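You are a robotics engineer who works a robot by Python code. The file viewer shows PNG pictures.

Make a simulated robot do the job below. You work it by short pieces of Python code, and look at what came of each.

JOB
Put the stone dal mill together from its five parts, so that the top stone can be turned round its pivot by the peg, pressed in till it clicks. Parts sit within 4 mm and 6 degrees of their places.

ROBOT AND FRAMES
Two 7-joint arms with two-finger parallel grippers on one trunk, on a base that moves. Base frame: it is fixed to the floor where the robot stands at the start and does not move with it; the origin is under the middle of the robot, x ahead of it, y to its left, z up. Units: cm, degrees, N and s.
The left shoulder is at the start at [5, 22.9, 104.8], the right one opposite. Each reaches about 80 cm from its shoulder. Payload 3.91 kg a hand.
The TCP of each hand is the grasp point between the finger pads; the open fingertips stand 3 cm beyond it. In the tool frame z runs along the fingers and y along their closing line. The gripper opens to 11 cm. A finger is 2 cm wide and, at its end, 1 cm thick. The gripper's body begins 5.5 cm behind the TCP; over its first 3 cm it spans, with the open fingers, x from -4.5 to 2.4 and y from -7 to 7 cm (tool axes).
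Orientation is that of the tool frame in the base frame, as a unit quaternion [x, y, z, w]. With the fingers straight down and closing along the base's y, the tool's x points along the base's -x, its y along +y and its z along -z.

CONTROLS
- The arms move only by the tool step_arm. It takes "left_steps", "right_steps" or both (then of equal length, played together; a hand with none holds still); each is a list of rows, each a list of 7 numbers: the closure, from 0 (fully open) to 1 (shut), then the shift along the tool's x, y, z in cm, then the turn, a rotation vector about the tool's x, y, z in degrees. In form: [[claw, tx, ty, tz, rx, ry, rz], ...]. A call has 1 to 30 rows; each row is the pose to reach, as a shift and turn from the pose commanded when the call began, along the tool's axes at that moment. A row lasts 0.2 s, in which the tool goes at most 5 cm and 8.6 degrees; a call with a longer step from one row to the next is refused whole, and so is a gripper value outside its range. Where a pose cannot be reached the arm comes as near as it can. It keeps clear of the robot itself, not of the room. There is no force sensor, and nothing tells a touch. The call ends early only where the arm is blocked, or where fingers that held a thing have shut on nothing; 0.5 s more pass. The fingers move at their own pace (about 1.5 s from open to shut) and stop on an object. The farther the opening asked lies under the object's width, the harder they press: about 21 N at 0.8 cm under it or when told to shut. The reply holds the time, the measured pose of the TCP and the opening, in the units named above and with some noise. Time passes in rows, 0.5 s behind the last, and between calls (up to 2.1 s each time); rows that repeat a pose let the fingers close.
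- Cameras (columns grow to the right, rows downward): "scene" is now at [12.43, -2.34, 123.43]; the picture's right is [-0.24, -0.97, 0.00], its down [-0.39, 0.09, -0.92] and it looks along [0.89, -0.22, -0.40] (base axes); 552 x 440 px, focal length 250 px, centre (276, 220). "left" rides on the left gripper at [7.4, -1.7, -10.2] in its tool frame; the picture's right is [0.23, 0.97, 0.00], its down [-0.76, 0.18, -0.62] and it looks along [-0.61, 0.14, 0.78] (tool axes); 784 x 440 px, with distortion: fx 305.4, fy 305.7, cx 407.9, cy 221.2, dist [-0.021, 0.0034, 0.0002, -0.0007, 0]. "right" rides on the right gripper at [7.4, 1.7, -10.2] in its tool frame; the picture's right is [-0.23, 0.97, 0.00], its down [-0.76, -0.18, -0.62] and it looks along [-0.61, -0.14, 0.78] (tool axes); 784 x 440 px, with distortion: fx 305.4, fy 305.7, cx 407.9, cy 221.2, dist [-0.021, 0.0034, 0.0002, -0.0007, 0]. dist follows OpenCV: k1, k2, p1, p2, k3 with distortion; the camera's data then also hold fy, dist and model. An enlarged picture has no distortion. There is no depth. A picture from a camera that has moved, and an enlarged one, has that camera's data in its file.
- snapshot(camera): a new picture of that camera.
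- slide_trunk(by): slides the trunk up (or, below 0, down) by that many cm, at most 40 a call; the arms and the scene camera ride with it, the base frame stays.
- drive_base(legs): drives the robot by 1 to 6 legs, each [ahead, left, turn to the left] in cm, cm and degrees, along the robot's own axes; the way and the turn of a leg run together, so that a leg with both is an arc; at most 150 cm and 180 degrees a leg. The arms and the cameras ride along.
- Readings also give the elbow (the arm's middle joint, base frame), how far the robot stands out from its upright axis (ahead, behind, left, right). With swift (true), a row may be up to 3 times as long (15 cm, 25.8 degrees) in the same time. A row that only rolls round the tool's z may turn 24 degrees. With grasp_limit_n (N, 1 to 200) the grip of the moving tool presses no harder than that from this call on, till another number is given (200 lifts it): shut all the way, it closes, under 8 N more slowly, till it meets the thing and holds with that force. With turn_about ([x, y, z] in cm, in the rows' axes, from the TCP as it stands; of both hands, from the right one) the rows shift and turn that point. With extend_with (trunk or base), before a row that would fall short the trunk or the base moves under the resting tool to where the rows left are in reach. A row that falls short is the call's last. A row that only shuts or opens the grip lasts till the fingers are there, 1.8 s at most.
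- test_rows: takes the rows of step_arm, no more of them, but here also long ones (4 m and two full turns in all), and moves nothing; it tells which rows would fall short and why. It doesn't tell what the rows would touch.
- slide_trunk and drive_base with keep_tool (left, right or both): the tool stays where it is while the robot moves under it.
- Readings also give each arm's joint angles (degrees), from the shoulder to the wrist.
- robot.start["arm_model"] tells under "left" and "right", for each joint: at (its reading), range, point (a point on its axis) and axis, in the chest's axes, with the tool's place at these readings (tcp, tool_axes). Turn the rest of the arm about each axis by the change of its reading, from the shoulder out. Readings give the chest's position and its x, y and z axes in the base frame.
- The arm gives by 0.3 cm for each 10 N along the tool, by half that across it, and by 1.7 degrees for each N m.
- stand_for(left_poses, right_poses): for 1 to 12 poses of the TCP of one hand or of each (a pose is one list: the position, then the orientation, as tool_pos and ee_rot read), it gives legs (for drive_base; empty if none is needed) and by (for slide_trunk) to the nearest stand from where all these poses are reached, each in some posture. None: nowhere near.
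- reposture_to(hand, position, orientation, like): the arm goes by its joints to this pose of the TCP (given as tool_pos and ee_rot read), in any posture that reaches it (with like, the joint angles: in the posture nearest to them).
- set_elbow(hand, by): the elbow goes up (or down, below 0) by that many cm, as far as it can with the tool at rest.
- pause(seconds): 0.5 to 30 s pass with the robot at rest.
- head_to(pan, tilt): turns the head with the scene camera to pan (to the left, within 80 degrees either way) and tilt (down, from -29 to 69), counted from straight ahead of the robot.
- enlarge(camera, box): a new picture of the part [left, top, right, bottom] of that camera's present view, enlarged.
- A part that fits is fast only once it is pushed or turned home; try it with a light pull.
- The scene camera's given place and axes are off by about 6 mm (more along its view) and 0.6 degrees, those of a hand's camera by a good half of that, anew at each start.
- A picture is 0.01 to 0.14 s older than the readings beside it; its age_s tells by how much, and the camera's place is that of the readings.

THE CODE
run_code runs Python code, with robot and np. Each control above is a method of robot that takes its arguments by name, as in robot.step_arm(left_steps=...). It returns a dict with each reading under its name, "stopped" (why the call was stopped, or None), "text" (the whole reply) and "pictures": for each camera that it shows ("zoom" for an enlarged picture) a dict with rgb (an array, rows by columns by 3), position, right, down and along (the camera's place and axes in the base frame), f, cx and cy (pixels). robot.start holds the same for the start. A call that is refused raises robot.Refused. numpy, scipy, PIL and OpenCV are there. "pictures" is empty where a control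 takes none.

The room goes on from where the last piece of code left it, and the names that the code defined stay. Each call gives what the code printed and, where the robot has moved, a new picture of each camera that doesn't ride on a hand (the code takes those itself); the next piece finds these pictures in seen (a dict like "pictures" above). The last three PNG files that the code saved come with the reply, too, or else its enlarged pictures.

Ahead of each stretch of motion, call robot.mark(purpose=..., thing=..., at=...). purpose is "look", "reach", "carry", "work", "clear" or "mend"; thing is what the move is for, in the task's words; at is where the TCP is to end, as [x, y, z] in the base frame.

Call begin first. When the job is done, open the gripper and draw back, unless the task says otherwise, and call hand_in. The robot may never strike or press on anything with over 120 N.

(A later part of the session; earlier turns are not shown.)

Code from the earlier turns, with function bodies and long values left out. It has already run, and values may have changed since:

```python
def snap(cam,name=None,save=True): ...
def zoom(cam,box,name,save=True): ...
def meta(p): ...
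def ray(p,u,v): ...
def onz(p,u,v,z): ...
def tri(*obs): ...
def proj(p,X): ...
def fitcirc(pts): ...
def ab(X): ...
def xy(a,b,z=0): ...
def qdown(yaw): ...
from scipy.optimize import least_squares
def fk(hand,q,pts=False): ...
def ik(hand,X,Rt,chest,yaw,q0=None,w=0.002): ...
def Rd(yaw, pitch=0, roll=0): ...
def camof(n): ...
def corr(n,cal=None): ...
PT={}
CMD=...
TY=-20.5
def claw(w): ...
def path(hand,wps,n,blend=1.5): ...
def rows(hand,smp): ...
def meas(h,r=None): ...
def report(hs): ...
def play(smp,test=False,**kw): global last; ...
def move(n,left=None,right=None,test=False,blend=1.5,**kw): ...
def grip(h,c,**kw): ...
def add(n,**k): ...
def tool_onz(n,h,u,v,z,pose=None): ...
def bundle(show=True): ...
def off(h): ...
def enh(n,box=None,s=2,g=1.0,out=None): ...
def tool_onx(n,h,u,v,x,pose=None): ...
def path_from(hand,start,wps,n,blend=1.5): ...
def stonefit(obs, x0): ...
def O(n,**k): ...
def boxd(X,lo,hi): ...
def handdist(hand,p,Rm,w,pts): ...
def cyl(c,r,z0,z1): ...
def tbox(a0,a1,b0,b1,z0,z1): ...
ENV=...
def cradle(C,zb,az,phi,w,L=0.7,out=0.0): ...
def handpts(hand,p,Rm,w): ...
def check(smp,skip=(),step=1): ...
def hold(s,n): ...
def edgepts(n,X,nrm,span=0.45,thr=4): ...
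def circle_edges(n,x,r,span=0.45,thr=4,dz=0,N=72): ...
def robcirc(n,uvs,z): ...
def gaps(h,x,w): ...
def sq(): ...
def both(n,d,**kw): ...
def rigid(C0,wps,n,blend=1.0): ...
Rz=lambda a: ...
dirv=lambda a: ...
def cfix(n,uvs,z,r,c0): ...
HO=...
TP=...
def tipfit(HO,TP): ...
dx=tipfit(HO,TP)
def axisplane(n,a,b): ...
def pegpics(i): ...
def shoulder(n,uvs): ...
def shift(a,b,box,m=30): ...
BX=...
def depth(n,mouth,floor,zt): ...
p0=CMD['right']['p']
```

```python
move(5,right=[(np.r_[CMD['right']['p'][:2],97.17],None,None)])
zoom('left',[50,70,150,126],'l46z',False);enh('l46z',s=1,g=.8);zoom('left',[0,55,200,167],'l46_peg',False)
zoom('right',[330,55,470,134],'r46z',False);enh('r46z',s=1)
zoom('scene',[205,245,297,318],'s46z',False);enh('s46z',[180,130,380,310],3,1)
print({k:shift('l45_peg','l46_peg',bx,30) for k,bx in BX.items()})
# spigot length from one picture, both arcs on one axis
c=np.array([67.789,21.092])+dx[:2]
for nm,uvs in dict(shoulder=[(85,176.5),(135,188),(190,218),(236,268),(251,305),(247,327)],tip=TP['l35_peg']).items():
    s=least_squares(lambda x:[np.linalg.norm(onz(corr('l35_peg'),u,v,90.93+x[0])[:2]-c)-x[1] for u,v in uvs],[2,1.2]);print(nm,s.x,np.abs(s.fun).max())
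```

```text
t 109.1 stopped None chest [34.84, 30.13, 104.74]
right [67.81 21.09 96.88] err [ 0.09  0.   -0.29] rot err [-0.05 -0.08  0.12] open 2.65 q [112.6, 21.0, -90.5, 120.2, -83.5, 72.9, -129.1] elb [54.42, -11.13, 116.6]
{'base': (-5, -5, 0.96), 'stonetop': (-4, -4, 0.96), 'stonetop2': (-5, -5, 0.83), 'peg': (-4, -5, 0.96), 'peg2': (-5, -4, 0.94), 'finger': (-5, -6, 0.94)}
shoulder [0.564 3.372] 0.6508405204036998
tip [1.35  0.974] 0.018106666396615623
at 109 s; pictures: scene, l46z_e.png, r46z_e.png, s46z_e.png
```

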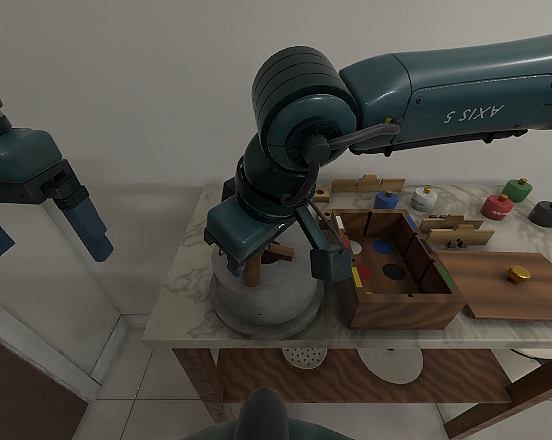

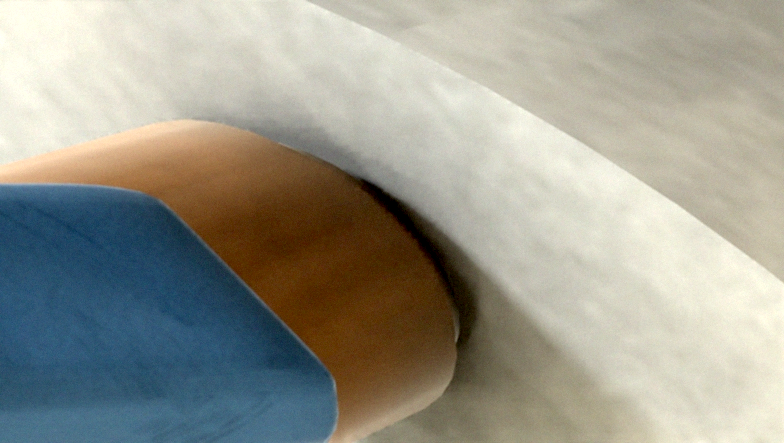

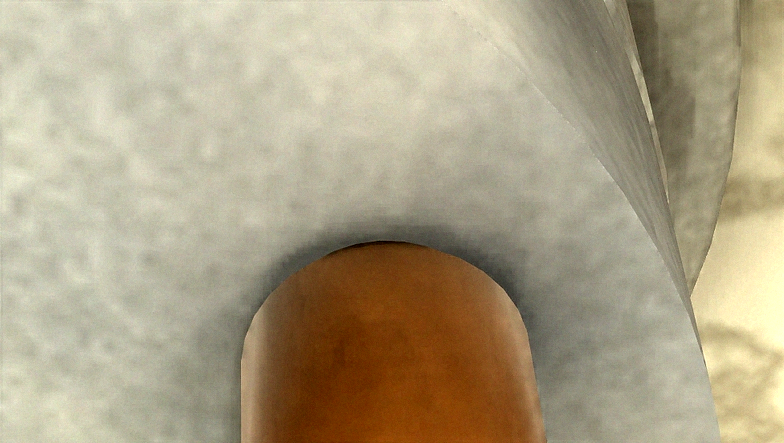

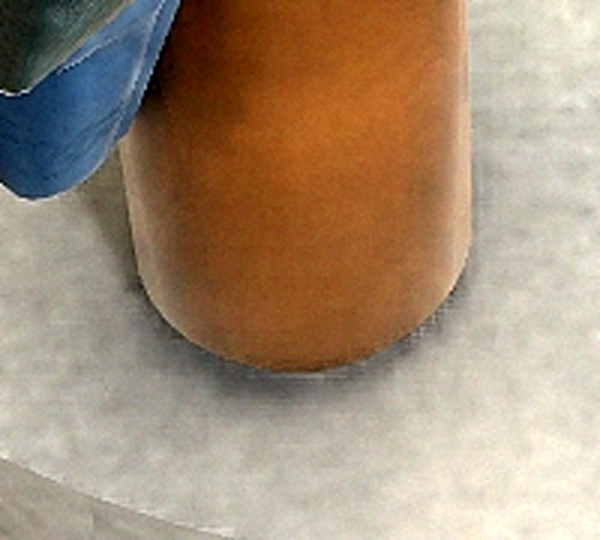

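```python
def arc(n,uvs,c,x0):
    s=least_squares(lambda x:[np.linalg.norm(onz(corr(n),u,v,90.93+x[0])[:2]-c)-x[1] for u,v in uvs],x0);return s.x,np.abs(s.fun).max().round(3)
print('35 shoulder',arc('l35_peg',[(85,176.5),(135,188),(190,218),(236,268),(251,305),(247,327)],c,[3.8,1.25]))
cr=np.array([67.681,20.853])+dx[:2]
print('35 right cam: tip',arc('r35_peg',TP['r35_peg'],cr,[1.3,1]),'shoulder',arc('r35_peg',[(280+u/3,150+v/3) for u,v in [(95,545),(128,497),(200,452),(310,424),(430,440),(490,475),(552,545)]],cr,[3.8,1.25]))
cs_=np.array([67.752,21.321])+dx[:2]
print('35 scene: tip',arc('s35_peg',TP['s35_peg'],cs_,[1.3,1]),'shoulder',arc('s35_peg',[(190+u/4,240+v/4) for u,v in [(72,100),(120,155),(175,180),(350,165),(415,122),(452,65)]],cs_,[3.8,1.25]))
hc=fitcirc([onz(corr('l44z'),u,v,90.93) for u,v in [(207,154),(250,143),(350,180),(430,250),(464,325),(440,372),(402,380)]]);print(hc)
print('45 shoulder',arc('l45z',[(200,128),(280,149),(365,185),(430,252),(464,325),(463,380)],hc[0],[0.2,1.25]))
```

```text
35 shoulder (array([3.779, 1.28 ]), np.float64(0.037))
35 right cam: tip (array([1.477, 0.989]), np.float64(0.01)) shoulder (array([3.957, 1.314]), np.float64(0.038))
35 scene: tip (array([1.281, 0.93 ]), np.float64(0.029)) shoulder (array([3.824, 1.312]), np.float64(0.012))
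(array([67.761, 21.294]), np.float64(1.0499518638977465), np.float64(0.017029942040128976))
45 shoulder (array([0.494, 1.399]), np.float64(0.241))
at 109 s; pictures: none, as the robot has not moved
```

```python
c=CMD['right'];end=xy(55,16,107)
robot.mark(purpose='clear',thing='peg',at=[float(v) for v in end])
pn=np.r_[c['p'][:2],96.7]
pre=[(pn,c['R'],1.0),(pn,c['R'],claw(7)),(pn,c['R'],claw(8)),(pn+[0,0,0.15],c['R'],claw(9))]
s=pre+path_from('right',pre[-1],[(pn+[0,0,8.5],None,0.0),(end,Rd(TY+5),0.0)],17,blend=1.3)
ENV['peg']=cyl([67.7,21.05],1.4,91,99.9)
check({'right':s},step=2);play({'right':s},test=True)
play({'right':s})
zoom('scene',[185,195,365,339],'s47_mill');zoom('left',[0,20,330,205],'l47_mill');snap('right','right47')
```

```text
0 [('r', [56.0, 43.5, 96.7], 'peg', ('f1', 0.0))] hands ('f2', 8.4)
2 [('r', [56.0, 43.5, 96.7], 'piv', ('f2', 1.4))] hands ('f2', 8.4)
4 [('r', [56.0, 43.5, 97.2], 'piv', ('f2', 1.8))] hands ('f2', 8.4)
6 [('r', [56.0, 43.5, 99.5], 'peg', ('f2', 3.4))] hands ('f2', 8.4)
8 [('r', [56.0, 43.3, 103.9], 'peg', ('f1', 4.0))] hands ('body2', 8.5)
10 [('r', [55.9, 38.8, 105.5], 'peg', ('f1', 3.4))] hands ('body2', 12.3)
12 [('r', [55.6, 32.2, 105.9], 'peg', ('f1', 5.2))] hands ('body2', 18.1)
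14 [('r', [55.4, 25.9, 106.3], 'peg', ('f1', 10.0))] hands ('body2', 24.0)
16 [('r', [55.2, 20.7, 106.7], 'box', ('f2', 13.8))] hands ('body2', 29.3)
18 [('r', [55.0, 17.2, 106.9], 'box', ('f1', 14.2))] hands ('body2', 32.9)
20 [('r', [55.0, 16.0, 107.0], 'box', ('f1', 14.3))] hands ('body2', 34.2)
every row is in reach
t 114.6 stopped None chest [34.81, 30.13, 104.79]
right [ 57.25  -4.35 107.03] err [ 0.13  -0.075  0.03 ] rot err [ 0.  -0.   0.1] open 10.99 q [125.6, 59.9, -88.0, 117.1, -57.7, 110.1, -121.5] elb [35.95, -22.25, 115.04]
at 115 s; pictures: scene, s47_mill.png, l47_mill.png, right47.png
```

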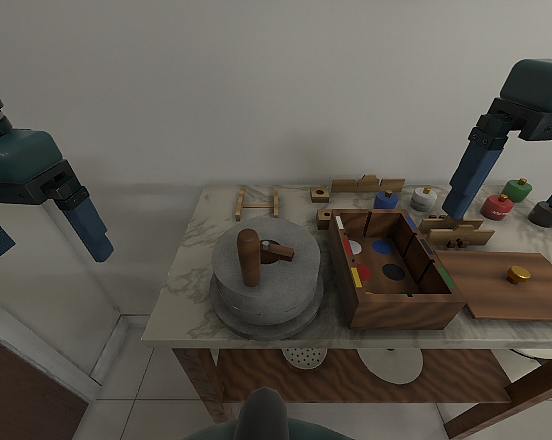

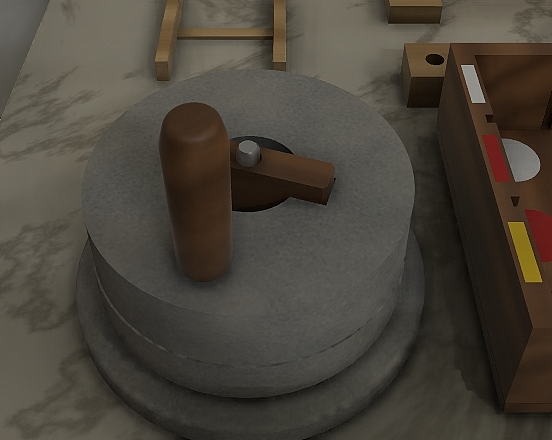

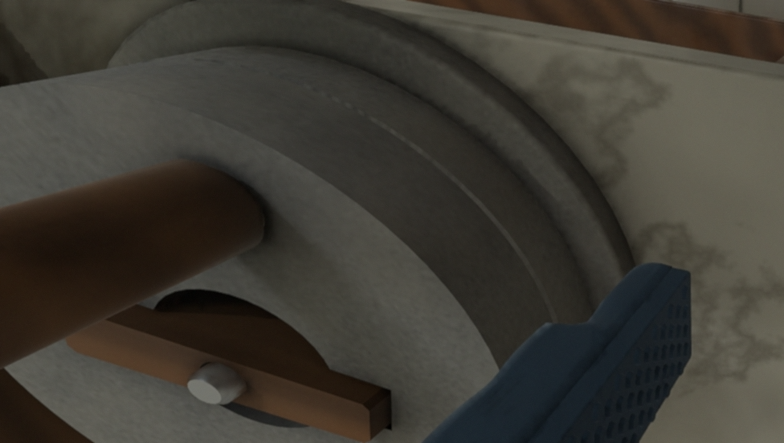

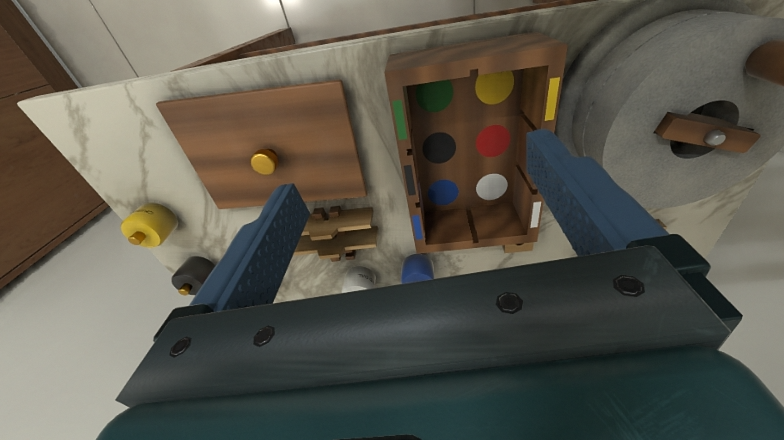

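```python
zoom('left',[0,55,200,167],'l48_peg');zoom('scene',[205,205,330,305],'s48_top');zoom('left',[50,70,150,126],'l48z',False);enh('l48z',s=1,g=.8)
print('peg vs seated',{k:shift('l46_peg','l48_peg',BX[k],20) for k in ['base','stonetop','peg','peg2']})
print('bar/stone vs before peg',{k:shift('s32_top','s48_top',bx,15) for k,bx in dict(rack=(120,16,340,75),bar=(330,175,410,265),pivot=(255,150,300,205),rim=(440,150,535,400)).items()})
S_=corr('s47_mill')
print('top stone rim',robcirc('s47_mill',circle_edges('s47_mill',np.array([72.5,17.55,90.93,52,0,0]),8.5,thr=1.5),90.93),'pivot',onz(S_,248.5,147,92.65),'socket',PT['socket'])
N=axisplane('s47_mill',((160,150),(175,255)),((229,140),(232,255)))+axisplane('l47_mill',((0,208),(160,163)),((0,368),(240,252)))
d=np.linalg.svd(np.array(N))[2][-1];print('peg lean',np.degrees(np.arccos(abs(d[2]))))
```

```text
peg vs seated {'base': (1, 0, 0.96), 'stonetop': (3, 1, 0.82), 'peg': (1, 0, 0.92), 'peg2': (3, 2, 0.82)}
bar/stone vs before peg {'rack': (0, -1, 0.97), 'bar': (-1, -2, 0.98), 'pivot': (-2, -2, 0.98), 'rim': (-1, -2, 0.95)}
top stone rim (array([72.528, 17.603,  8.544]), 55, 72) pivot [72.581 17.534 92.65 ] socket [72.473 17.571 86.926]
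peg lean 0.45179819141990013
at 115 s; pictures: l48_peg.png, s48_top.png, l48z_e.png
```

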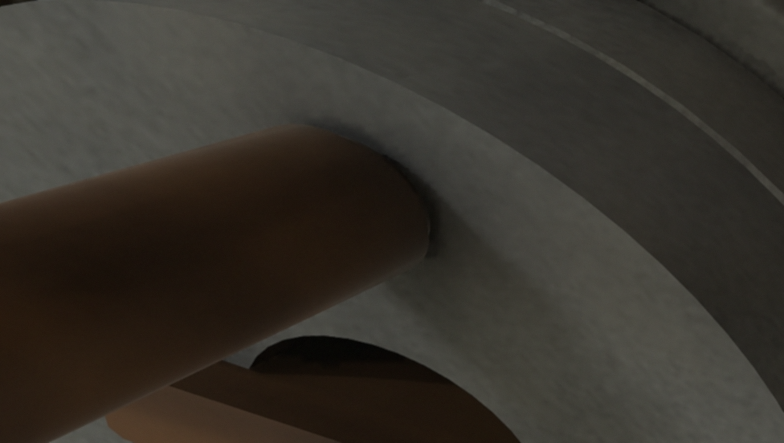

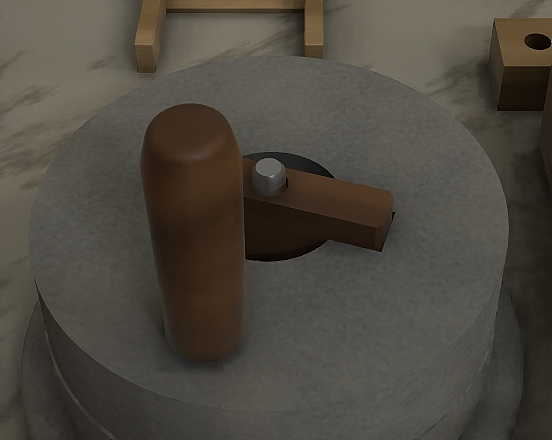

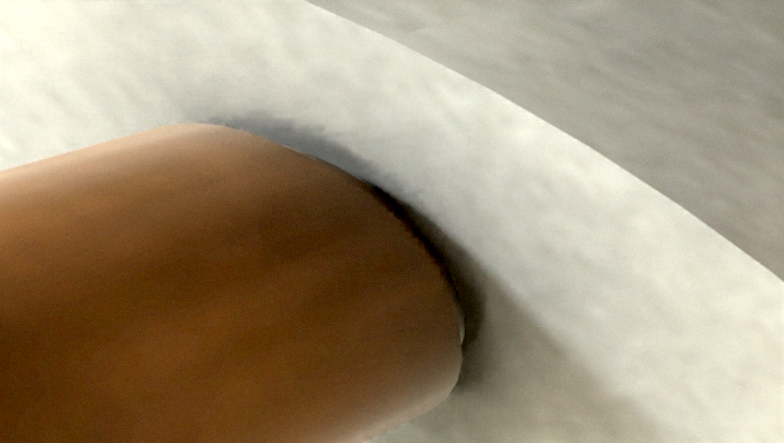

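Request:
hand_in()

```text
Handed in.
```

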